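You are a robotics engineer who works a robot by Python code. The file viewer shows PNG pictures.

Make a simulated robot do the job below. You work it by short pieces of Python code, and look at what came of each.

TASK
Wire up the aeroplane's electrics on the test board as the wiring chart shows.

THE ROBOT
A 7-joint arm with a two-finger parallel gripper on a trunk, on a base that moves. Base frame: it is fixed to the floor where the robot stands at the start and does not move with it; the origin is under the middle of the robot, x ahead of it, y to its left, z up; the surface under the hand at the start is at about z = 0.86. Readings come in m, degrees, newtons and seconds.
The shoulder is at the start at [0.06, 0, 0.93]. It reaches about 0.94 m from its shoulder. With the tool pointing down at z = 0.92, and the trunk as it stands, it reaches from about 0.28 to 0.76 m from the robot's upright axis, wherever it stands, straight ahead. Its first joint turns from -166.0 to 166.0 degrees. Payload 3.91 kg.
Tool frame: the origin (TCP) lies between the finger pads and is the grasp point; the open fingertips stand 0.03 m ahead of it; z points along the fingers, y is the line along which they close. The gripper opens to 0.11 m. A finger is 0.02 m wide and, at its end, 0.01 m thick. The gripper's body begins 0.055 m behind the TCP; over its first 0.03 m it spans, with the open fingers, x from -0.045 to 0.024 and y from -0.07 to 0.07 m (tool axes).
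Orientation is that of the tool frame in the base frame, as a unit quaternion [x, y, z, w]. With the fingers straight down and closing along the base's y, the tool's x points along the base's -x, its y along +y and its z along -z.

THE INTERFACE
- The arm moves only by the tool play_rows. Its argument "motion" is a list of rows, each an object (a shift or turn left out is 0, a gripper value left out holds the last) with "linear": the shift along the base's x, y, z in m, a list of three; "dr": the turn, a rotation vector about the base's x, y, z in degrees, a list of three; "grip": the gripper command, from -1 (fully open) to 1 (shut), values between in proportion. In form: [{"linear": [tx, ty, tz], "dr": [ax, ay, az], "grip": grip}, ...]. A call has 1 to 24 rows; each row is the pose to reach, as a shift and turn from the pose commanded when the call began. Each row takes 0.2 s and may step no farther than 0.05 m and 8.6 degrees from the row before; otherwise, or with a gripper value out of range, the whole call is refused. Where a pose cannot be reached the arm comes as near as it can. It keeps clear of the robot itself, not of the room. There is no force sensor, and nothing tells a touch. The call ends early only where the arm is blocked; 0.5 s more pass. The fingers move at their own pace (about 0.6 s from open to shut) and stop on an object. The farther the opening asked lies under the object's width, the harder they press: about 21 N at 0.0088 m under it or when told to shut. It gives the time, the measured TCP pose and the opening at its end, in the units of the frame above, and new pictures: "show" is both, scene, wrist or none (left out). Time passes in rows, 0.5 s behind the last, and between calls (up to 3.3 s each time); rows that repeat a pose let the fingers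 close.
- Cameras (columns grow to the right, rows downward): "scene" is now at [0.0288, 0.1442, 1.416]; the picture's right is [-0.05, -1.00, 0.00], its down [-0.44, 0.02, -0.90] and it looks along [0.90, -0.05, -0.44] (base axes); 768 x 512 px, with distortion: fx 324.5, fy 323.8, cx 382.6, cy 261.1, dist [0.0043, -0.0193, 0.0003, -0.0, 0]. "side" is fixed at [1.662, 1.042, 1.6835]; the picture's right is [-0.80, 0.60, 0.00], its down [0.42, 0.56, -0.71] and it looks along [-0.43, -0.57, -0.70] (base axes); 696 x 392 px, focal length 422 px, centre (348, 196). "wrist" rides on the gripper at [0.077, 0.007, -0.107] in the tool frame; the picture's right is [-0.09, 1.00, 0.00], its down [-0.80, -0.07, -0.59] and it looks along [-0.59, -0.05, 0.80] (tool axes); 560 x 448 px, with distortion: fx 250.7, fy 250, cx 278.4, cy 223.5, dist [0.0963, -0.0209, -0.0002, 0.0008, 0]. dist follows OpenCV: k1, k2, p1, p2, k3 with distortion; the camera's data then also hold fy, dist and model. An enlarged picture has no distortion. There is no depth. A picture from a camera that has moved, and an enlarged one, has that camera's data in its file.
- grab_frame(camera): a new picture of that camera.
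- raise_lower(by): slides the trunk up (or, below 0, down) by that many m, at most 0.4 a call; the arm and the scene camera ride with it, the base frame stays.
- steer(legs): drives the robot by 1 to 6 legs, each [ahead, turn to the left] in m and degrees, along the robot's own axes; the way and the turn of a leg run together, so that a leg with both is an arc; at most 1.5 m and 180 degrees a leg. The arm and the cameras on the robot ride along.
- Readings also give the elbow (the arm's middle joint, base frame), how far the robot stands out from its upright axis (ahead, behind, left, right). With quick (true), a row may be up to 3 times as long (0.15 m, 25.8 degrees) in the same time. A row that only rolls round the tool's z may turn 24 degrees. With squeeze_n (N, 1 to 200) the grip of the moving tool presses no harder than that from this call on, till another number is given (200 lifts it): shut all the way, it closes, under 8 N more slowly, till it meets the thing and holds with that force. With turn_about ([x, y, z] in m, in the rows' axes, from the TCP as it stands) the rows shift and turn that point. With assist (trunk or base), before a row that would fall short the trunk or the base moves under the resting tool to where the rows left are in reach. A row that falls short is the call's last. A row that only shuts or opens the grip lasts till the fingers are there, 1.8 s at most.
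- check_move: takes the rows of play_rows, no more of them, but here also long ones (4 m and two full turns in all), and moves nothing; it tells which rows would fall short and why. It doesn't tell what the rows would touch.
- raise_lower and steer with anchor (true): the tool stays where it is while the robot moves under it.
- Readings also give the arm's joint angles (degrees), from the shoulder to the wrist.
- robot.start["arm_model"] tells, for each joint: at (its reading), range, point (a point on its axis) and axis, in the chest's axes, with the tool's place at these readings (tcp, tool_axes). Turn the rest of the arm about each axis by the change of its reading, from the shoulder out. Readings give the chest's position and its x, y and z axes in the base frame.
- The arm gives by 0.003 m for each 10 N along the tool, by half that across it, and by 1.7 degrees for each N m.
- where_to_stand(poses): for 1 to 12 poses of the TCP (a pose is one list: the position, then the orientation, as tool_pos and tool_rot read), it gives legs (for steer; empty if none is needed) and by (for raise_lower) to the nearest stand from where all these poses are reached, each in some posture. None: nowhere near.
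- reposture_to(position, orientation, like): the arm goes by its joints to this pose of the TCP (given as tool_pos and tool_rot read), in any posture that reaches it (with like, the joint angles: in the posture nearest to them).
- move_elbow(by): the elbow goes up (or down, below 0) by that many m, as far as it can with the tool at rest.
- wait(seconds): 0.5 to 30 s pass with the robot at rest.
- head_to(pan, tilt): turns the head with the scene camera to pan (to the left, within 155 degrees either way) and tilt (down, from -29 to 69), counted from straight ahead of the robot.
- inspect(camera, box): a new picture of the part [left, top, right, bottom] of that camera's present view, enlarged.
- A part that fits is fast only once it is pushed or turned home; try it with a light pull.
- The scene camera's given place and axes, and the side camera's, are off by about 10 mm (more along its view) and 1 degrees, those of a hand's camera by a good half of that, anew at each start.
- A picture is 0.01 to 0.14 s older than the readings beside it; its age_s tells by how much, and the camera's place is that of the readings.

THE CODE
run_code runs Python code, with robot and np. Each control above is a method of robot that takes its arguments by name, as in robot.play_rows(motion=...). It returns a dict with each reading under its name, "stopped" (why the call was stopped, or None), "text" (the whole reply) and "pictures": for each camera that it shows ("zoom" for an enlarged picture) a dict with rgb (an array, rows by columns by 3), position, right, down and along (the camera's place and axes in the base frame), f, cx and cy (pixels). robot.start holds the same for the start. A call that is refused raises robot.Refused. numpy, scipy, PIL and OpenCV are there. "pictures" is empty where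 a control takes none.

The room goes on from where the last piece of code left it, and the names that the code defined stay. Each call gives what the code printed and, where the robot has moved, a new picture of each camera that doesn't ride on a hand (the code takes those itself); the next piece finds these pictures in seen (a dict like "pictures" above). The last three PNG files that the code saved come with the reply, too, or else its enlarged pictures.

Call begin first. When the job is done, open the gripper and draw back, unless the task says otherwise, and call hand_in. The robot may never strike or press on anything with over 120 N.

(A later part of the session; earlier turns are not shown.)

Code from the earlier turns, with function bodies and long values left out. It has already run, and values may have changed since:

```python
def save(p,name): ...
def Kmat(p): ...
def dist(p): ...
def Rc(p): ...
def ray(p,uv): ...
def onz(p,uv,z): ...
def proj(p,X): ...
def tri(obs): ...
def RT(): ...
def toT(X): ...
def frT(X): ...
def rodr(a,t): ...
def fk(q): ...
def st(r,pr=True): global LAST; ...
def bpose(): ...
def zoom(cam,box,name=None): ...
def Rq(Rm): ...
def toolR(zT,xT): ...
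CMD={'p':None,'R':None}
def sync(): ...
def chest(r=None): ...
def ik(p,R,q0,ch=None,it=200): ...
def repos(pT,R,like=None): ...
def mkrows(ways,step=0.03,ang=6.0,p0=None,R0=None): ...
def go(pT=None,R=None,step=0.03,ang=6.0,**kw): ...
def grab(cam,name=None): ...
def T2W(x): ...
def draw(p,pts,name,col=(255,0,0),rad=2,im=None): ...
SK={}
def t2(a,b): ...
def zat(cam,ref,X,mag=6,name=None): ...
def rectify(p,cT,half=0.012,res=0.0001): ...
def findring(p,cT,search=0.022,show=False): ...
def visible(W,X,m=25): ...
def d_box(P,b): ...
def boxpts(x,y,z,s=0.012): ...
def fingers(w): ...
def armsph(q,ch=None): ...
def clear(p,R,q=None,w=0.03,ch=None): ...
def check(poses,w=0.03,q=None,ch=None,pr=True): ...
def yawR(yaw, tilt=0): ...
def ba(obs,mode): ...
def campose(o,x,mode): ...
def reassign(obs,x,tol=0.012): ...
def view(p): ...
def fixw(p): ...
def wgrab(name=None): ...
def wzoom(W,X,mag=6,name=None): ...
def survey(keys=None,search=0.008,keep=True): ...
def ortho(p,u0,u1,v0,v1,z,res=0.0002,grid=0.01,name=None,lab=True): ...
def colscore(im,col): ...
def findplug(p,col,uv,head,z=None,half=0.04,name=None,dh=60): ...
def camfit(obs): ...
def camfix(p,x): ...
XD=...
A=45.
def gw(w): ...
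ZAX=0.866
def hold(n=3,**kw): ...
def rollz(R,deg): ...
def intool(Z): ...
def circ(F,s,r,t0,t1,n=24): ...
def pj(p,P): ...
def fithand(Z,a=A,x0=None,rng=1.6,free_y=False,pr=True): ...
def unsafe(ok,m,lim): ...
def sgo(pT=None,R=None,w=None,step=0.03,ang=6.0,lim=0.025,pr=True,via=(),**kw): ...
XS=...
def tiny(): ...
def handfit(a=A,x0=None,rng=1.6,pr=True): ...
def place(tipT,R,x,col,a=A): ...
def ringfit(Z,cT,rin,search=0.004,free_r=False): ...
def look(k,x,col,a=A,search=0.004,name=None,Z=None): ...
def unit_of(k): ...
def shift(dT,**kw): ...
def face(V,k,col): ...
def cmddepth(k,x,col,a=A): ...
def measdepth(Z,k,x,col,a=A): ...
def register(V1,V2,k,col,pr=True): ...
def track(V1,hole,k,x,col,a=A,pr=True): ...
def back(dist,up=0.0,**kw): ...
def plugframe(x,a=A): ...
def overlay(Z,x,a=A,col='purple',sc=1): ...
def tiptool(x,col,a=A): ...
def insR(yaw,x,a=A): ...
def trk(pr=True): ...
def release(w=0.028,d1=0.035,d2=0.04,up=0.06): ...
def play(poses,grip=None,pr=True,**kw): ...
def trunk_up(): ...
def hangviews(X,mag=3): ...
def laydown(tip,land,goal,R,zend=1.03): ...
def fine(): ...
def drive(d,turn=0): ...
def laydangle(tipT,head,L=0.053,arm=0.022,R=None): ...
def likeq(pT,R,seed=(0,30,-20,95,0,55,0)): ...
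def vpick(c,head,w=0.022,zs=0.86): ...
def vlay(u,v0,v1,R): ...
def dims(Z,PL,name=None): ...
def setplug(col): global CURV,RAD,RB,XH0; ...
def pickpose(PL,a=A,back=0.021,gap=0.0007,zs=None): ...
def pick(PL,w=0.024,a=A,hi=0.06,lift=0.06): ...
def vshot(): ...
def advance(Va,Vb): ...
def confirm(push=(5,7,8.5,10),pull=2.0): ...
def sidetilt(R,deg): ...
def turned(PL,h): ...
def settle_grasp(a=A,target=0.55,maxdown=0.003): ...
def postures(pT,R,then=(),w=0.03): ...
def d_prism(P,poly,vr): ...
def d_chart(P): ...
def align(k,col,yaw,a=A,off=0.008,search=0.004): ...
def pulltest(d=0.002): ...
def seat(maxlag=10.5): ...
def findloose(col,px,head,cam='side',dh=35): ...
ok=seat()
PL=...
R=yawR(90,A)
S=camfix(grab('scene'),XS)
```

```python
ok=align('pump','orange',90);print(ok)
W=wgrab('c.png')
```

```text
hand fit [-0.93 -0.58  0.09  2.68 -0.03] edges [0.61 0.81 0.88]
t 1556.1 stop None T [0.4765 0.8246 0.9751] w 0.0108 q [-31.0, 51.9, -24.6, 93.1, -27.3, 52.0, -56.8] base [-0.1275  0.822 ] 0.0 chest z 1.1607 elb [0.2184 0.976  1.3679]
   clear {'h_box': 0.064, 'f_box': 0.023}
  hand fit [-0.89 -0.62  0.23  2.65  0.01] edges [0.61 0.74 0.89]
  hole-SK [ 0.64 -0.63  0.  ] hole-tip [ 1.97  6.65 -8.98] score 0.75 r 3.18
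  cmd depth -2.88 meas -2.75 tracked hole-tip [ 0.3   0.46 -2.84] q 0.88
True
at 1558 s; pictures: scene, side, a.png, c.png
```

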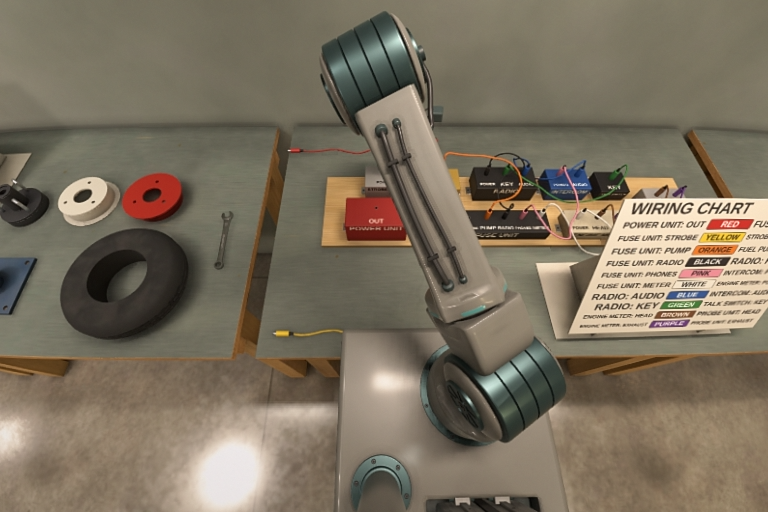

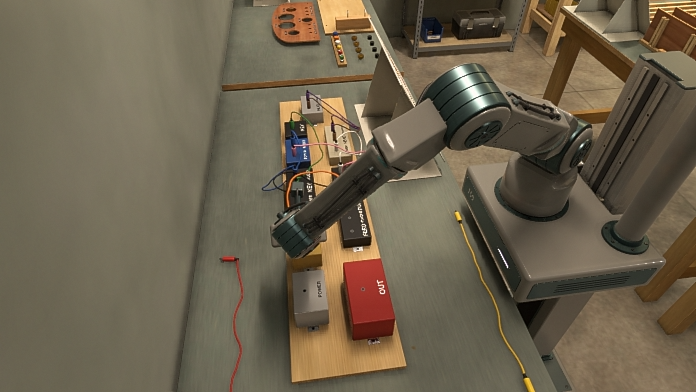

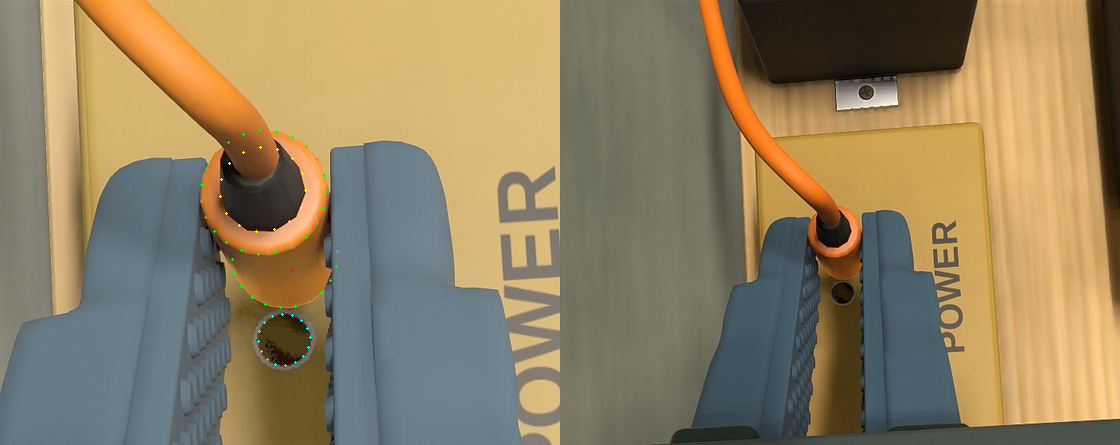

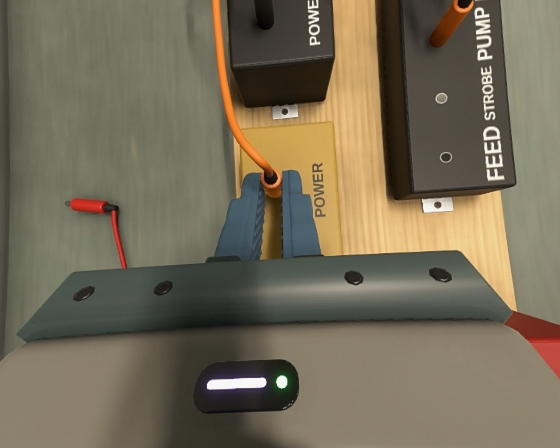

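```python
ok=seat()
if ok:
    release(w=0.024,d1=0.045,d2=0.04,up=0.05)
    W=wgrab('c.png')
    Za=wzoom(W,frT(SK['pump']+[0,0,0.01]),5,'a.png')
```

```text
cmd/depth(advance): -0.9/-1.3(+1.2) 1.1/1.1(+2.7) 3.1/2.6(+1.5) 5.1/3.5(+0.8) 7.1/4.8(+1.3) 9.1/5.1(+0.3) 11.1/5.9(+0.7) 12.4/6.3(+0.5) 13.7/9.4(+3.1) 15.7/10.3(+0.8) 17.0/10.5(-0.0) 18.3/10.5(-0.0)
  end: depth 10.5 of 9.0 q 0.91 hand change [-0.03  0.04  0.18 -0.43  0.21] still 2
  light pull: plug moved -0.04 mm q 0.91
  seated
t 1571.6 stop None T [0.4758 0.8879 1.0715] w 0.0237 q [-36.0, 44.4, -24.0, 87.7, -25.5, 66.0, -59.7] base [-0.1275  0.822 ] 0.0 chest z 1.1617 elb [0.1786 0.982  1.4104]
   clear {}
at 1572 s; pictures: scene, side, b.png, c.png, a.png
```

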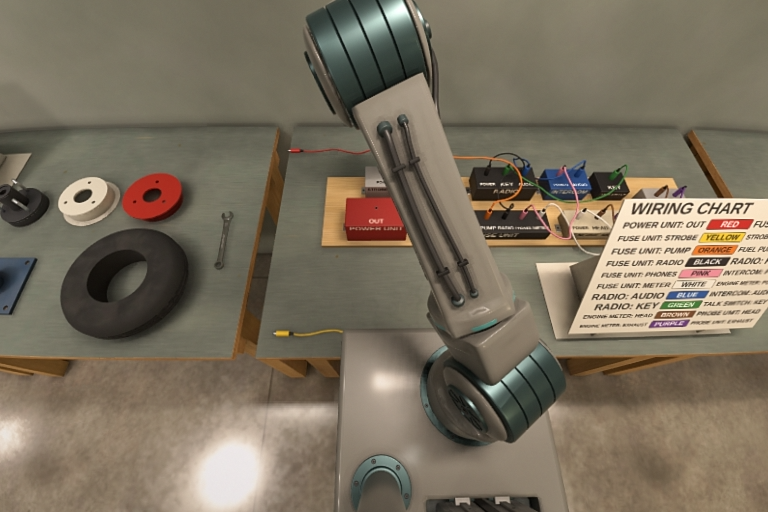

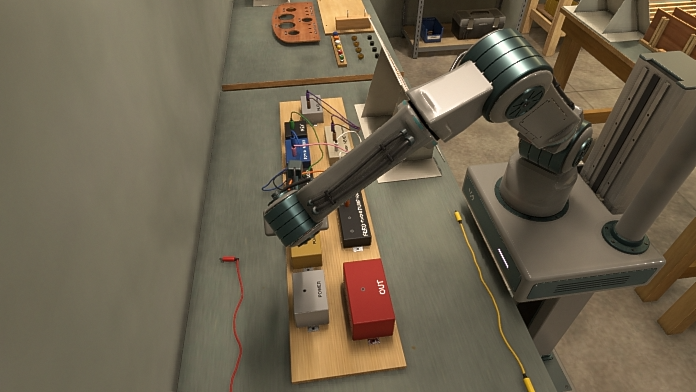

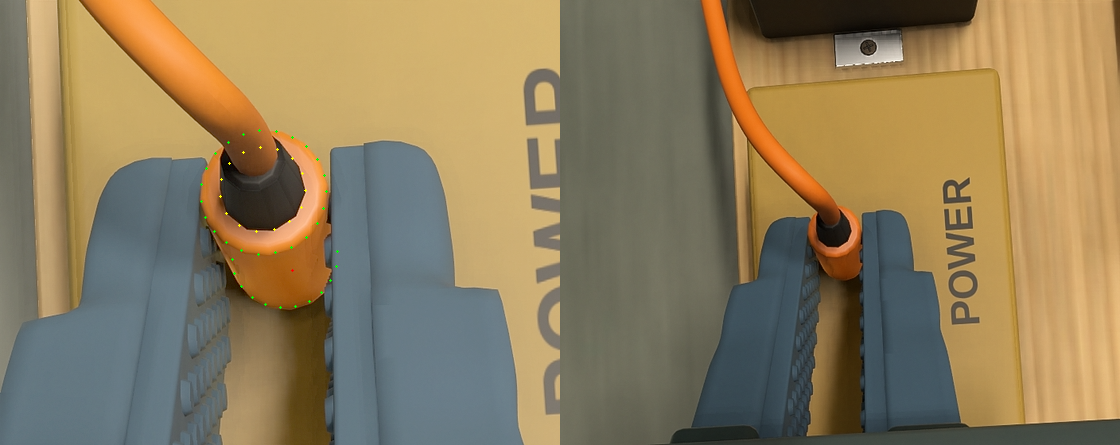

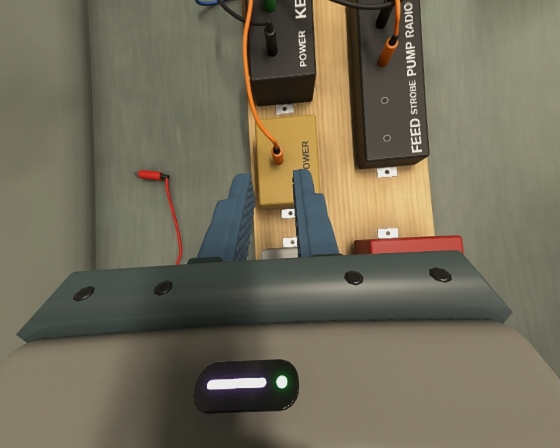

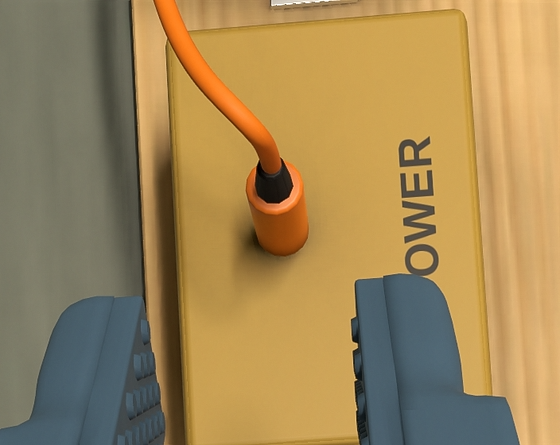

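```python
sgo([0.42,0.90,1.14],yawR(60,15),pr=False)
sgo([0.30,0.84,1.13],yawR(-30,0),pr=False)
drive(-0.18)
sgo([0.08,0.75,1.03],yawR(-90,-8),grip=gw(0.06))
W=wgrab('c.png');Z=wzoom(W,frT([0.06,0.735,ZAX]),3);setplug('yellow')
PL=findplug(Z,'yellow',(0.06,0.735),-90,dh=20,half=0.045,name='a.png')
pT,R=pickpose(PL,gap=0.0012);check(mkrows([(frT(pT+[0,0,0.06]),R),(frT(pT),R)]),w=0.024)
```

```text
t 1581.5 stop None T [0.3    0.8387 1.1309] w 0.0237 q [-25.5, 33.5, -34.9, 89.7, 20.8, 63.4, 15.7] base [-0.3034  0.8277] -0.1 chest z 1.1604 elb [-0.022   0.9055  1.4614]
t 1584.3 stop None T [0.0797 0.7503 1.0306] w 0.0598 q [-42.3, 22.4, -56.9, 137.9, 22.6, 29.4, 57.9] base [-0.3034  0.8277] -0.1 chest z 1.1607 elb [-0.0997  0.9145  1.502 ]
   clear {}
  plug yellow 0.0612 0.7488 head -91.5 fit 0.88
  check ik True jm 6 q [-64.  69. -50. 136.  30.  16.  88.] {'h_chart': 0.139, 'h_wall': 0.618, 'h_tab': 0.033, 'f_tab': 0.001, 'h_box': 0.163, 'f_box': 0.195, 'a_chart': 0.171, 'a_wall': 0.632, 'a_box': 0.206}
at 1584 s; pictures: scene, side, c.png, a.png
```

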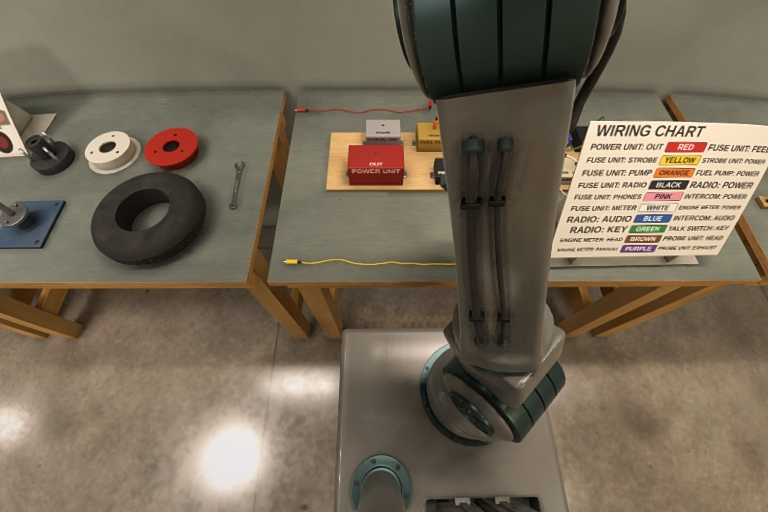

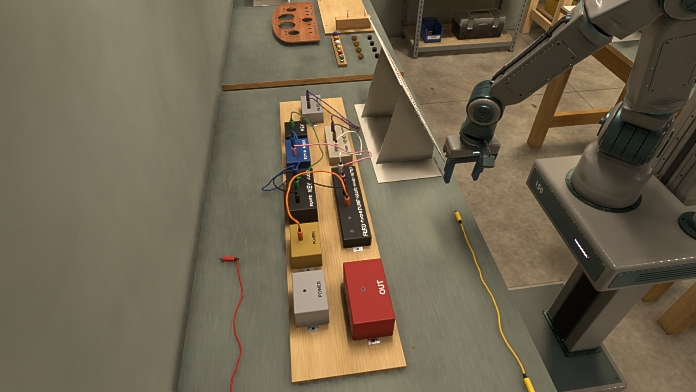

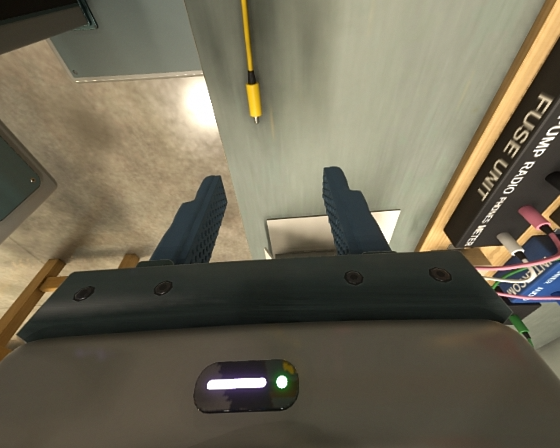

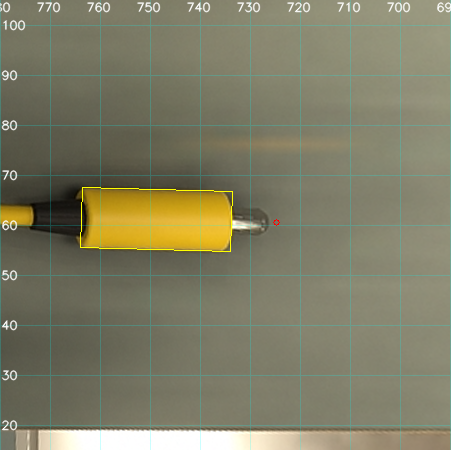

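```python
XH=pick(PL,w=0.026);R=CMD['R']
sgo([0.13,0.84,1.03],yawR(-90,-45),pr=False)
sgo([0.17,0.86,1.05],rollz(yawR(-90,-45),-90),pr=False)
sgo([0.20,0.86,1.05],yawR(90,A))
W=wgrab('c.png')
```

```text
t 1588.6 stop None T [0.0628 0.7696 0.8895] w 0.0261 q [-64.1, 68.8, -50.6, 136.0, 31.2, 16.0, 87.8] base [-0.3034  0.8277] -0.1 chest z 1.1607 elb [-0.0587  1.1407  1.2762]
   clear {'h_tab': 0.034, 'f_tab': 0.002}
  hand fit [ 0.98 -0.84  0.26 -0.34  0.32] edges [0.58 0.76 0.72]
  hand fit [ 0.74 -0.49  0.36 -0.36 -0.2 ] edges [0.58 0.77 0.73]
  width 0.0107
  hand fit [ 0.89 -0.53  0.91 -0.47 -0.11] edges [0.65 0.78 0.73]
t 1600.7 stop None T [0.2009 0.8605 1.0504] w 0.0107 q [-44.6, 37.3, -29.0, 110.0, -30.5, 56.7, -49.7] base [-0.3034  0.8277] -0.1 chest z 1.1599 elb [-0.0474  0.9944  1.4435]
   clear {}
at 1601 s; pictures: scene, side, a.png, c.png
```

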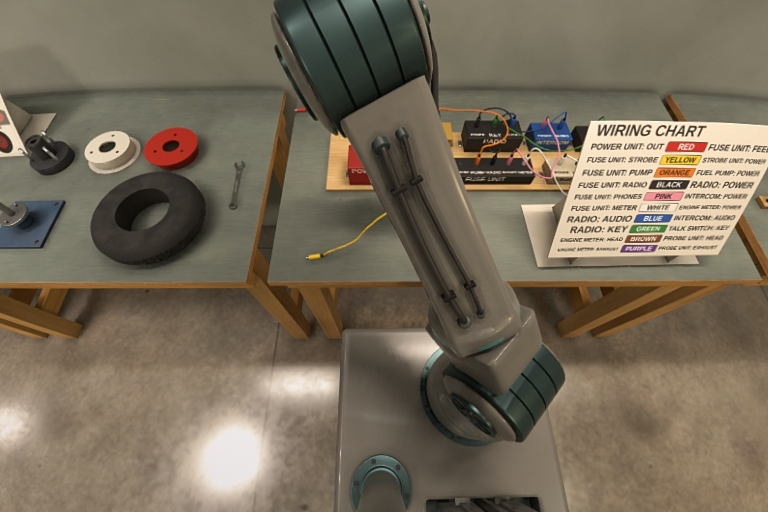

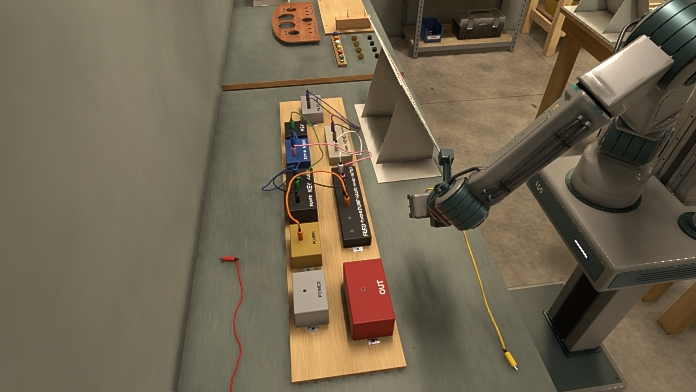

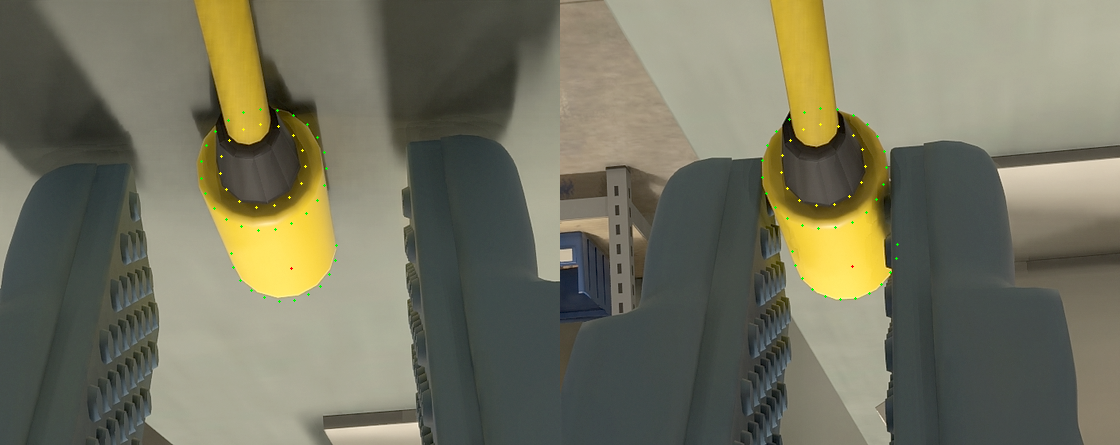

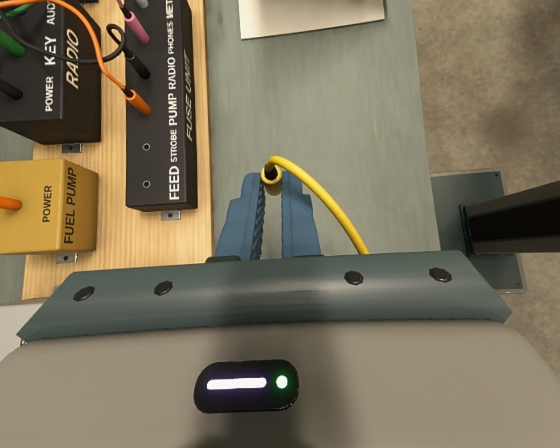

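```python
drive(0.085)
sgo([0.27,0.79,1.03],None,step=0.01,pr=False)
sgo([0.35,0.775,1.005],None,step=0.008)
W=wgrab('c.png')
ok=align('fSTROBE','yellow',90);print(ok)
```

```text
t 1603.8 stop None T [0.2006 0.861  1.0497] w 0.0107 q [-51.6, 29.7, -29.6, 125.1, -33.4, 53.9, -40.8] base [-0.2227  0.8284] 0.1 chest z 1.1609 elb [-0.0073  0.9866  1.473 ]
t 1609.1 stop None T [0.3503 0.7732 1.005 ] w 0.0107 q [-30.6, 46.5, -27.6, 101.8, -33.4, 49.3, -55.2] base [-0.2229  0.8284] 0.1 chest z 1.1609 elb [0.1096 0.9637 1.3996]
   clear {'f_box': 0.069}
  hand fit [ 0.89 -0.6   0.5  -0.26 -0.69] edges [0.66 0.76 0.9 ]
t 1613.6 stop None T [0.3498 0.7634 0.9579] w 0.0107 q [-30.2, 51.8, -28.5, 102.4, -33.0, 43.0, -53.0] base [-0.2229  0.8284] 0.1 chest z 1.1607 elb [0.1283 0.9717 1.3715]
   clear {'f_tab': 0.071, 'h_box': 0.06, 'f_box': 0.023}
  hand fit [ 0.97 -0.59  0.94 -0.61 -0.56] edges [0.65 0.87 0.9 ]
  hole-SK [-0.35 -0.29  0.  ] hole-tip [ 2.    7.83 -7.89] score 0.83 r 3.21
  cmd depth -3.68 meas -3.19 tracked hole-tip [-0.48  0.25 -3.67] q 0.8
True
at 1616 s; pictures: scene, side, c.png, a.png
```

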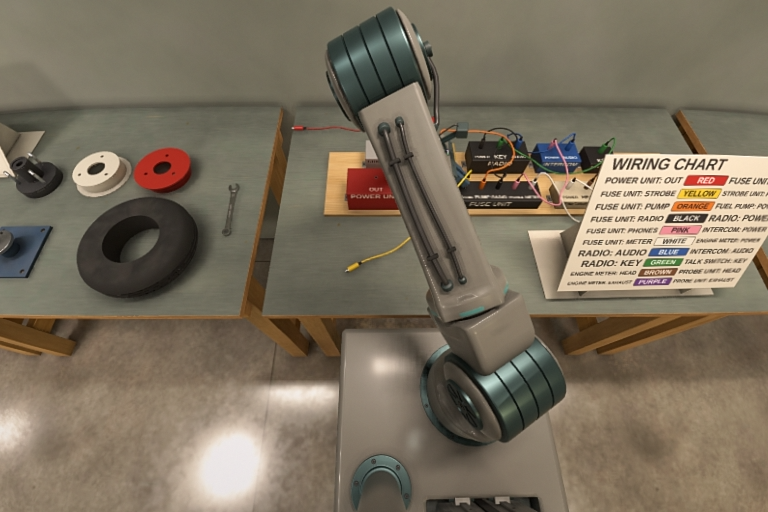

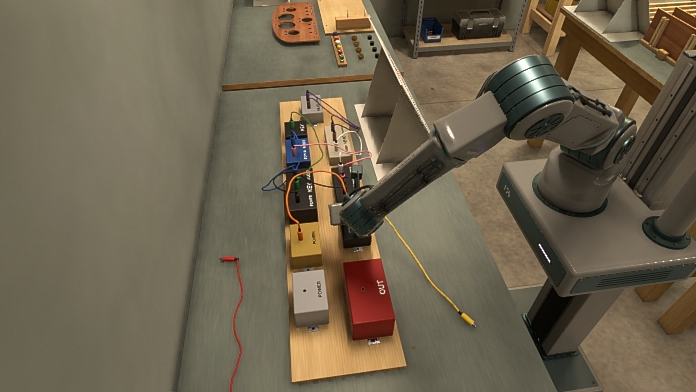

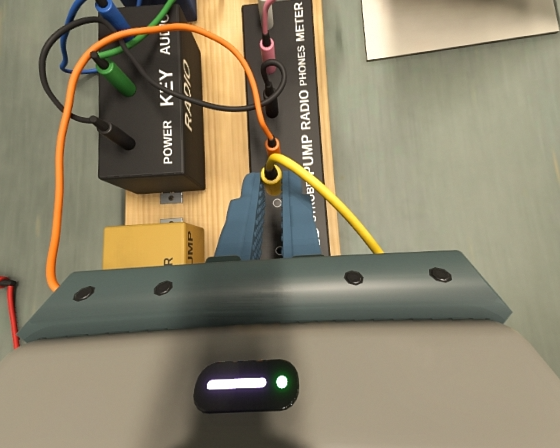

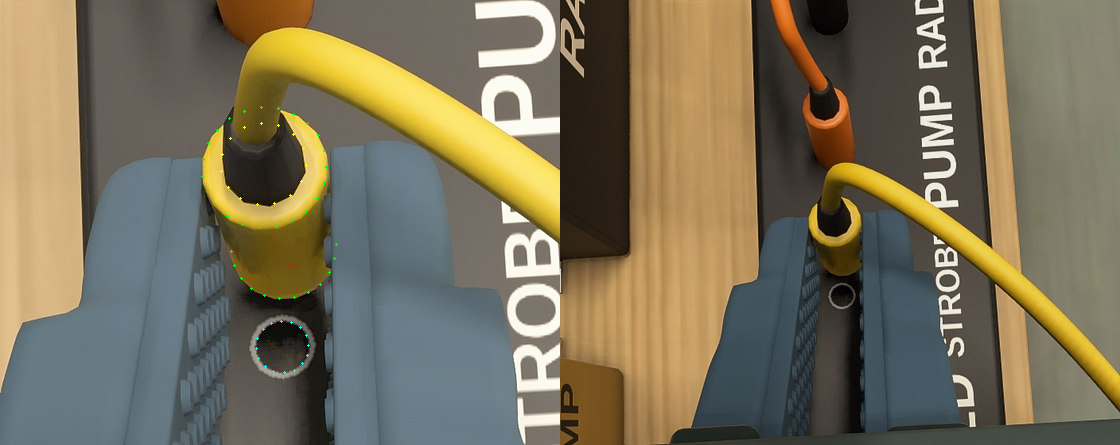

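```python
ok=seat()
if ok:
    release(w=0.024,d1=0.05,d2=0.04,up=0.05)
    sgo([0.23,0.96,1.08],yawR(105,20),pr=False)
    PL=findloose('yellow',(467,319),120)
```

```text
cmd/depth(advance): -1.7/-1.6(+2.3) 0.3/0.1(+1.8) 2.3/1.4(+1.1) 4.3/2.3(+1.0) 6.3/3.6(+0.9) 8.3/5.1(+1.2) 10.3/7.1(+2.2) 12.3/9.1(+1.8) 14.3/9.5(+0.0) 16.3/10.8(+1.5) 17.6/11.6(+0.8) 18.9/13.5(+1.9)
  end: depth 13.5 of 9.0 q 0.88 hand change [ 0.72 -0.08 -2.1  -0.87  0.85] still 0
  NOT SEATED
at 1632 s; pictures: scene, side, b.png
```

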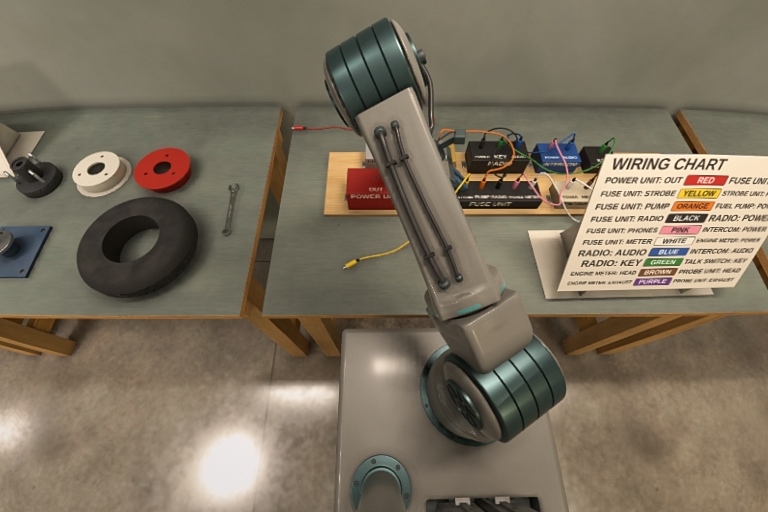

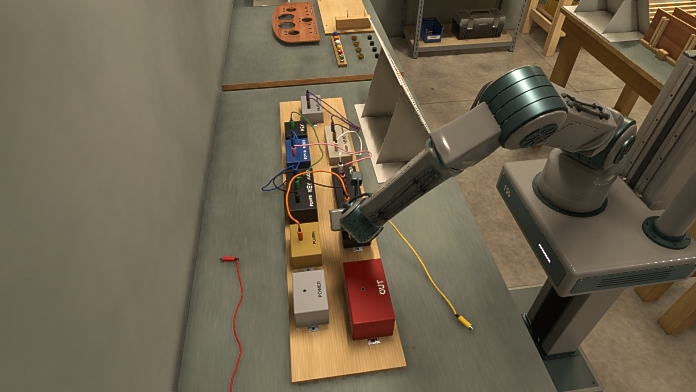

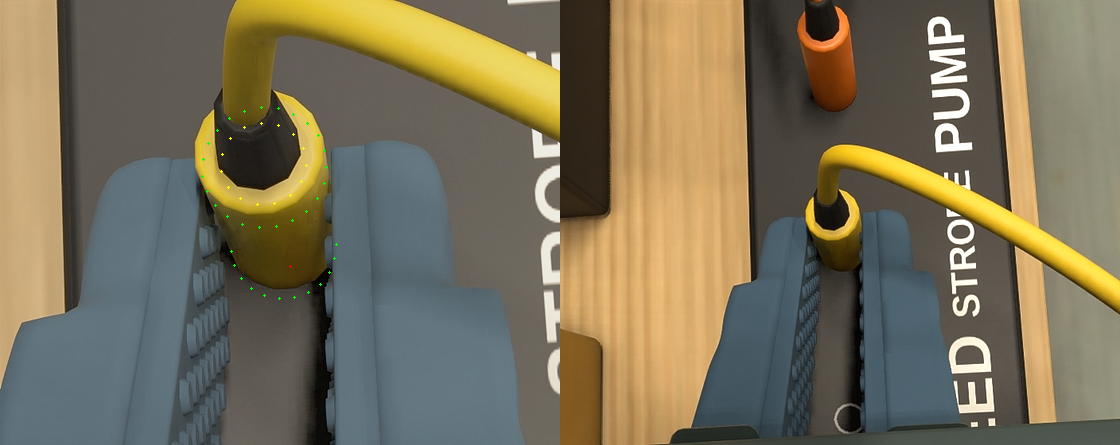

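```python
if pulltest():
    release(w=0.024,d1=0.05,d2=0.04,up=0.05)
    W=wgrab();Za=wzoom(W,frT(SK['fSTROBE']+[0,0,0.01]),5,'b.png')
    sgo([0.23,0.96,1.08],yawR(105,20),pr=False)
    PL=findloose('yellow',(465,322),125)
```

```text
light pull: plug moved 0.03 mm q 0.9
t 1637.1 stop None T [0.3522 0.8354 1.0522] w 0.0237 q [-35.3, 42.0, -25.9, 98.6, -31.1, 58.4, -56.0] base [-0.2229  0.8284] 0.1 chest z 1.16 elb [0.0783 0.9742 1.4213]
   clear {}
  plug yellow 0.1469 1.0463 head 121.7 fit 0.89
  check ik True jm 18 q [  11.   54.   26.  122.   38.   33. -151.] {'h_chart': 0.304, 'h_wall': 0.495, 'h_tab': 0.033, 'f_tab': 0.001, 'h_box': 0.044, 'f_box': 0.092, 'a_chart': 0.175, 'a_wall': 0.476, 'a_box': 0.063}
at 1640 s; pictures: scene, side, b.png, c.png, a.png
```

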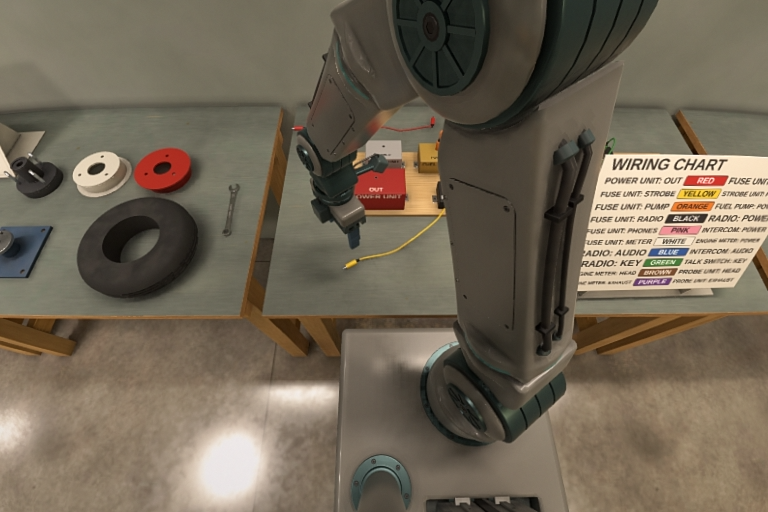

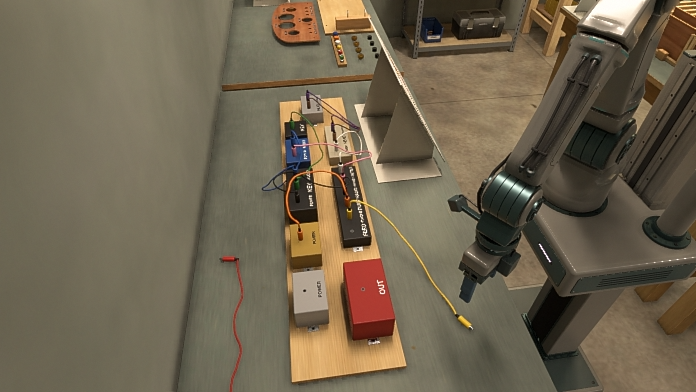

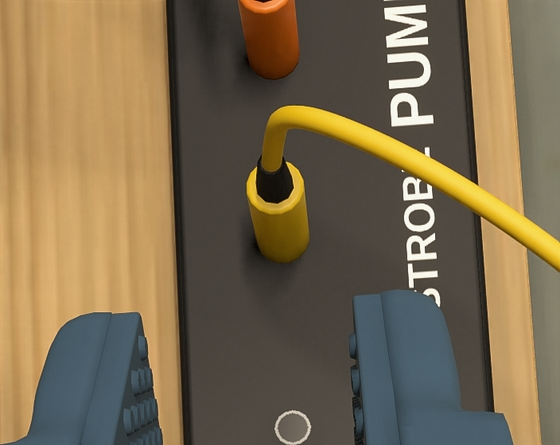

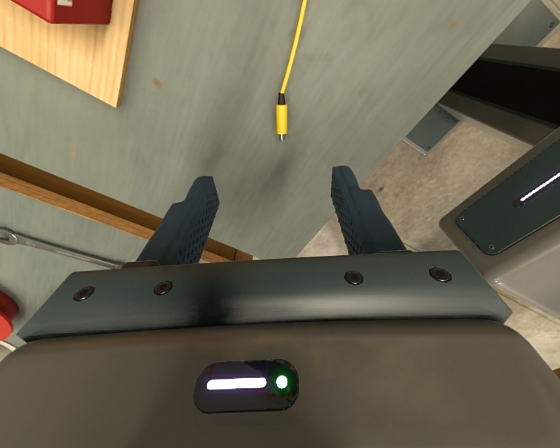

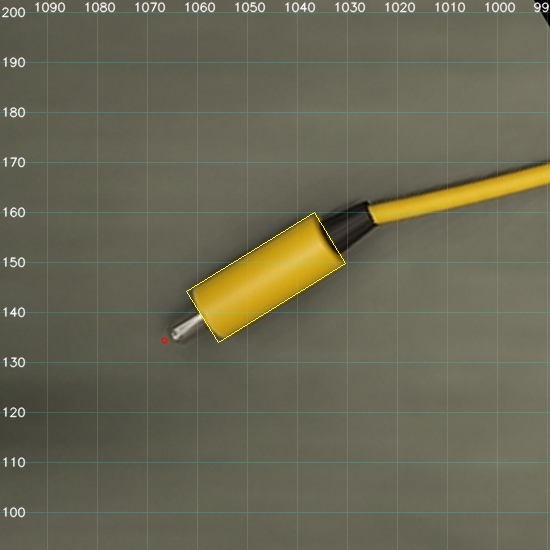

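```python
TURN=True
try: XH=pick(turned(PL,115),w=0.026)
finally: TURN=False
R=yawR(90,A)
sgo([0.20,0.95,1.03],yawR(105,0),step=0.02,pr=False)
sgo([0.23,0.86,1.16],R,step=0.02,pr=False)
sgo([0.24,0.76,1.235],R,step=0.012,pr=False)
drive(0.095)
sgo([0.38,0.60,1.235],R,step=0.008,via=[([0.29,0.67,1.26],R)],pr=False)
sgo([0.48,0.70,1.21],R,step=0.008,pr=False)
robot.wait(seconds=1)
Z3=zat('side',camfix(grab('side'),XD),frT([0.40,0.76,0.98]),3,'b.png')
sgo([0.48,0.84,1.19],R,step=0.008,pr=False)
sgo([0.478,0.98,1.08],R,step=0.008)
robot.wait(seconds=1)
W=wgrab('c.png')
```

```text
t 1644.9 stop None T [0.1559 1.0279 0.8905] w 0.0255 q [14.9, 54.3, 28.5, 125.5, 45.7, 27.6, -154.1] base [-0.2229  0.8284] 0.1 chest z 1.1598 elb [0.1655 0.7611 1.3526]
   clear {'h_tab': 0.034, 'f_tab': 0.002, 'h_box': 0.053, 'a_box': 0.076}
  hand fit [ 0.24 -0.59 -0.92 -0.56 -0.86] edges [0.59 0.78 0.81]
  width 0.0108
  hand fit [ 0.3  -0.63 -0.63 -0.59 -0.95] edges [0.65 0.78 0.82]
t 1658.3 stop None T [0.2396 0.7611 1.2341] w 0.0107 q [-40.5, -6.2, -24.0, 129.4, -46.7, 77.8, -53.9] base [-0.1246  0.8243] 0.0 chest z 1.1597 elb [-0.059   0.8123  1.5412]
t 1679.6 stop None T [0.4768 0.9789 1.0805] w 0.0107 q [-42.2, 49.5, -22.6, 76.3, -24.0, 77.9, -56.5] base [-0.1249  0.8243] 0.0 chest z 1.1598 elb [0.1746 1.0226 1.3786]
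   clear {}
at 1681 s; pictures: scene, side, a.png, b.png, c.png
```

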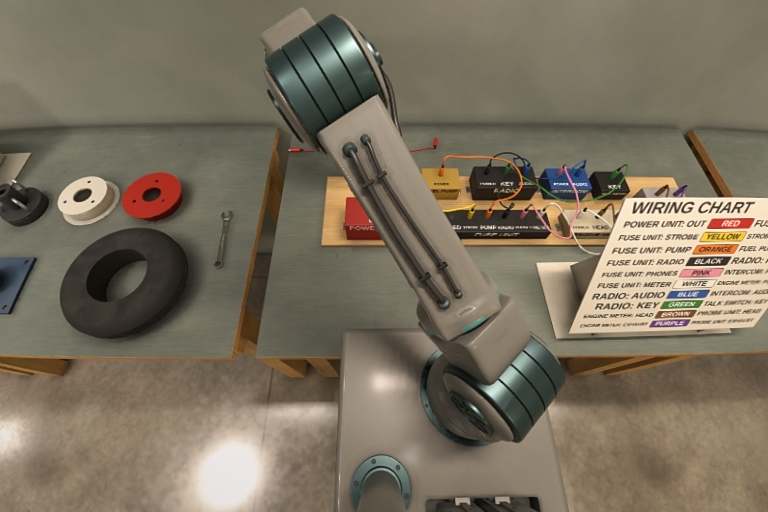

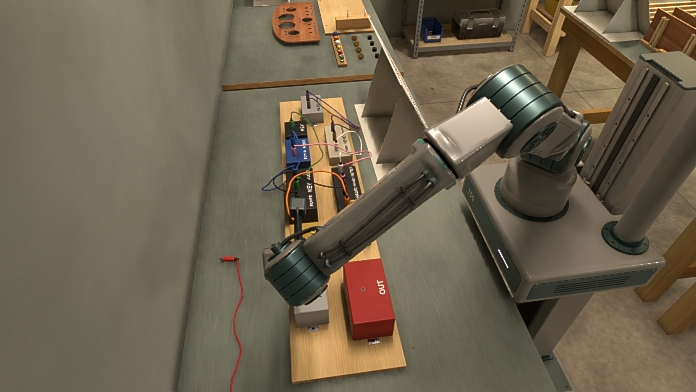

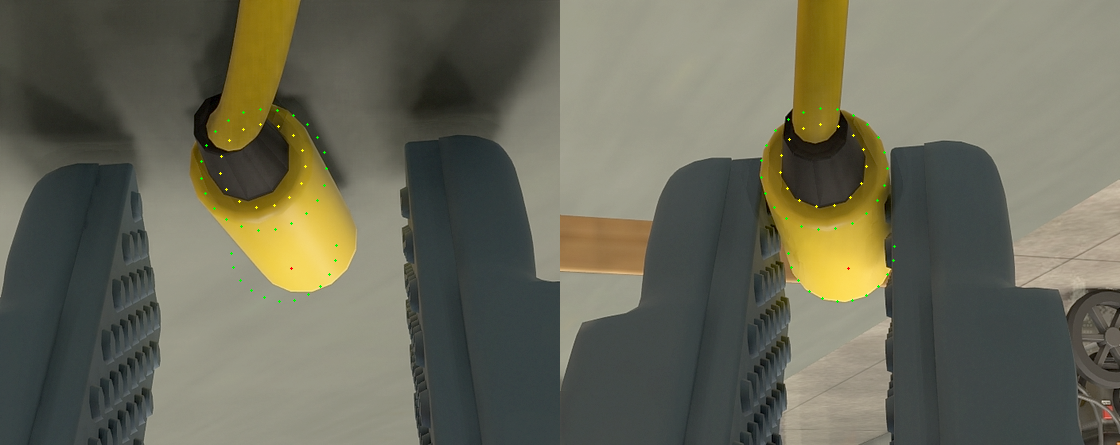

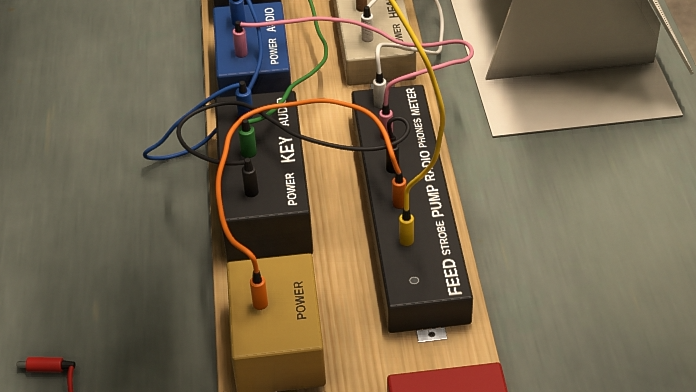

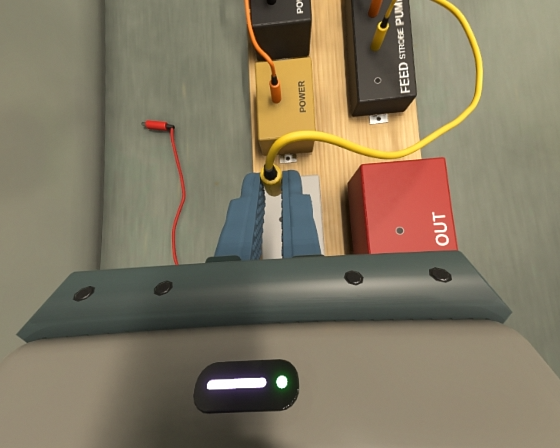

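```python
ok=align('strobe','yellow',90);print(ok)
W=wgrab('c.png')
```

```text
hand fit [ 0.44 -0.61 -0.22 -0.92 -0.11] edges [0.59 0.84 0.9 ]
t 1683.8 stop None T [0.4756 0.977  0.9836] w 0.0107 q [-42.2, 58.2, -22.5, 77.7, -22.4, 70.0, -51.7] base [-0.1249  0.8243] 0.0 chest z 1.1596 elb [0.1951 1.0455 1.3307]
   clear {'h_box': 0.066, 'f_box': 0.022}
  hand fit [ 0.51 -0.6  -0.23 -0.79  0.05] edges [0.63 0.68 0.9 ]
  hole-SK [0.21 0.61 0.  ] hole-tip [ 2.75  8.61 -8.61] score 0.63 r 3.16
  cmd depth -3.4 meas -3.22 tracked hole-tip [-0.01  0.6  -2.93] q 0.83
True
at 1686 s; pictures: scene, side, a.png, c.png
```

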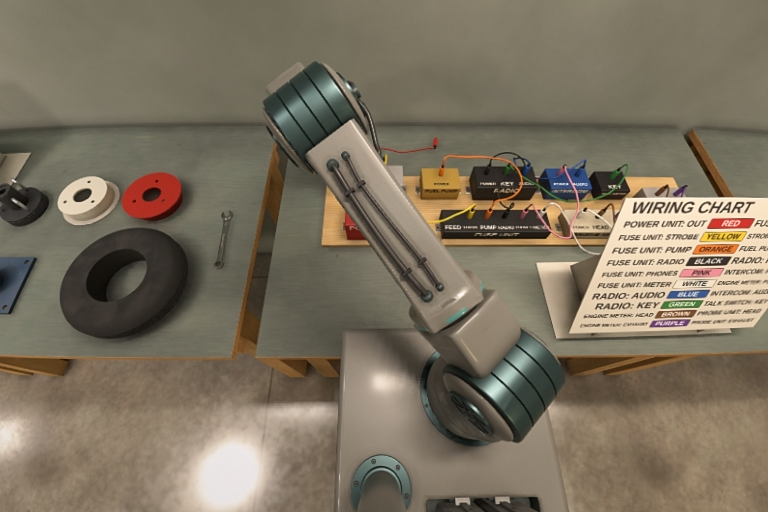

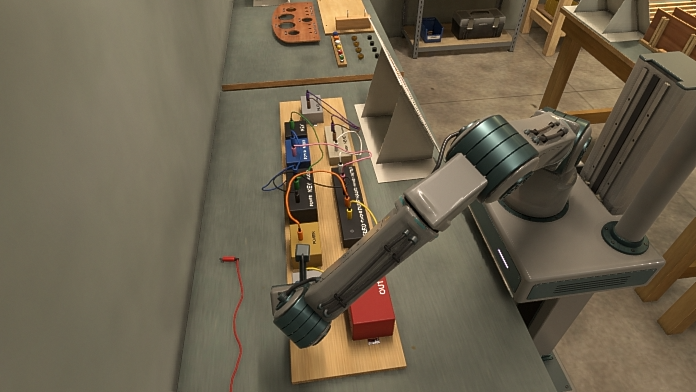

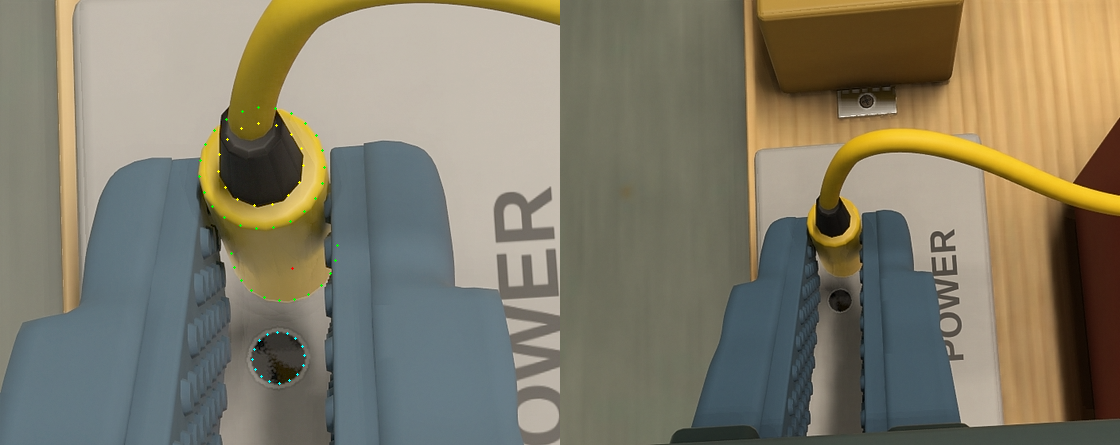

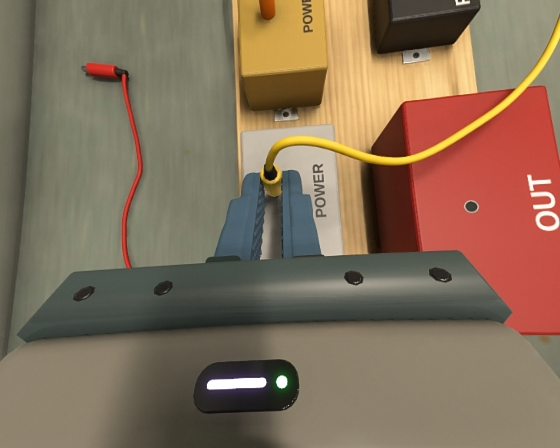

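```python
ok=seat()
if ok:
    release(w=0.024,d1=0.045,d2=0.04,up=0.05)
    W=wgrab('c.png')
    Za=wzoom(W,frT(SK['strobe']+[0,0,0.01]),5,'a.png')
```

```text
cmd/depth(advance): -1.4/-1.4(+1.6) 0.6/1.0(+2.5) 2.6/1.7(+0.7) 4.6/3.2(+1.2) 6.6/4.3(+1.2) 8.6/5.8(+1.1) 10.6/6.3(+0.7) 12.6/8.9(+2.5) 14.6/10.1(+1.3) 16.6/9.9(+0.0) 17.9/9.8(-0.0)
  end: depth 9.8 of 9.0 q 0.89 hand change [-0.03  0.02  0.14 -0.18  0.15] still 2
  light pull: plug moved -0.14 mm q 0.92
  seated
t 1698.8 stop None T [0.4788 1.0439 1.074 ] w 0.0238 q [-44.4, 55.2, -20.6, 65.2, -21.9, 85.9, -54.9] base [-0.1249  0.8243] 0.0 chest z 1.1597 elb [0.181  1.0519 1.346 ]
   clear {}
at 1699 s; pictures: scene, side, b.png, c.png, a.png
```

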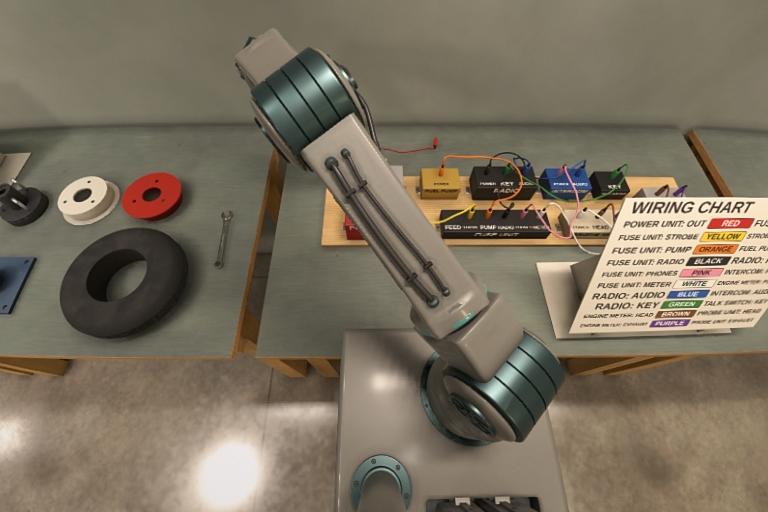

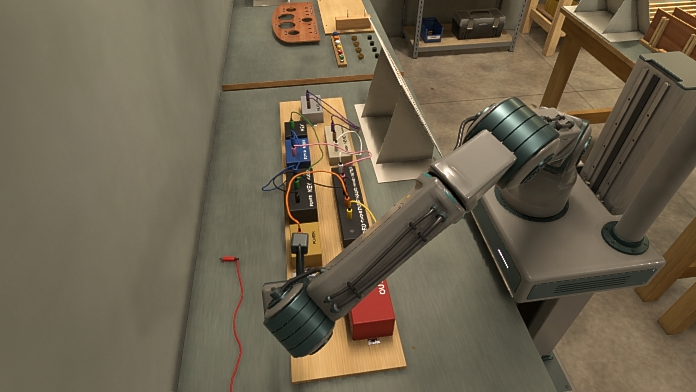

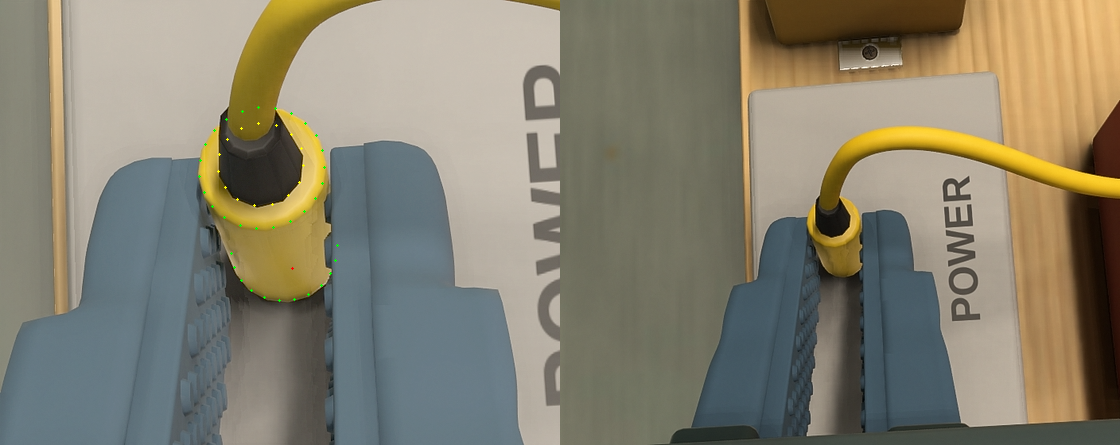

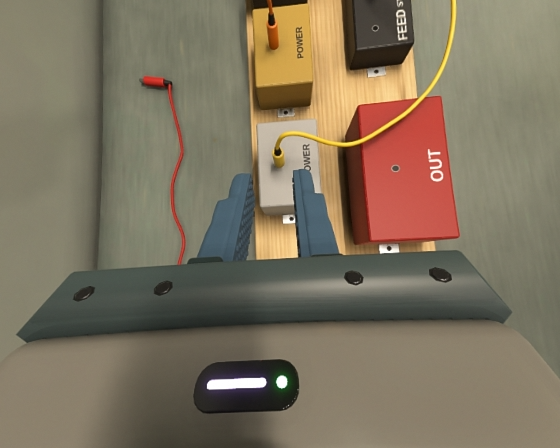

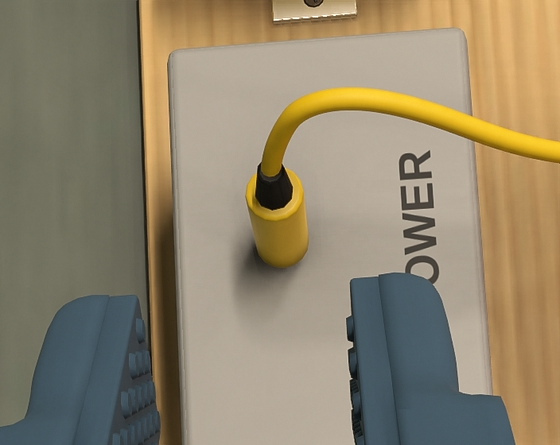

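```python
sgo([0.50,1.08,1.16],yawR(90,0),pr=False)
drive(0.11)
setplug('red')
sgo([0.625,1.225,1.04],yawR(88,0),grip=gw(0.07))
W=wgrab('c.png');Z=wzoom(W,frT([0.627,1.225,ZAX]),2.5)
PL=findplug(Z,'red',(0.627,1.225),90,dh=25,half=0.055,name='a.png')
pT,R=pickpose(PL,gap=0.0012);check(mkrows([(frT(pT+[0,0,0.06]),R),(frT(pT),R)]),w=0.024)
```

```text
t 1703.8 stop None T [0.498  1.0781 1.1597] w 0.0238 q [-34.0, 24.2, -6.3, 93.1, 2.9, 62.7, -63.0] base [-0.0156  0.8257] -0.1 chest z 1.1605 elb [0.2047 0.93   1.4888]
t 1706.4 stop None T [0.6252 1.2256 1.0396] w 0.0696 q [-36.0, 63.6, -4.0, 41.0, 3.7, 75.5, -54.7] base [-0.0158  0.8257] -0.1 chest z 1.1605 elb [0.3355 1.0338 1.2989]
   clear {'h_wall': 0.07}
  plug red 0.6271 1.2243 head 90.1 fit 0.87
  check ik True jm 46 q [  -5.   72.   30.   70.   29.   32. -101.] {'h_chart': 0.616, 'h_wall': 0.069, 'h_tab': 0.033, 'f_tab': 0.001, 'h_box': 0.076, 'f_box': 0.112, 'a_chart': 0.188, 'a_wall': 0.083, 'a_box': 0.118}
at 1706 s; pictures: scene, side, c.png, a.png
```

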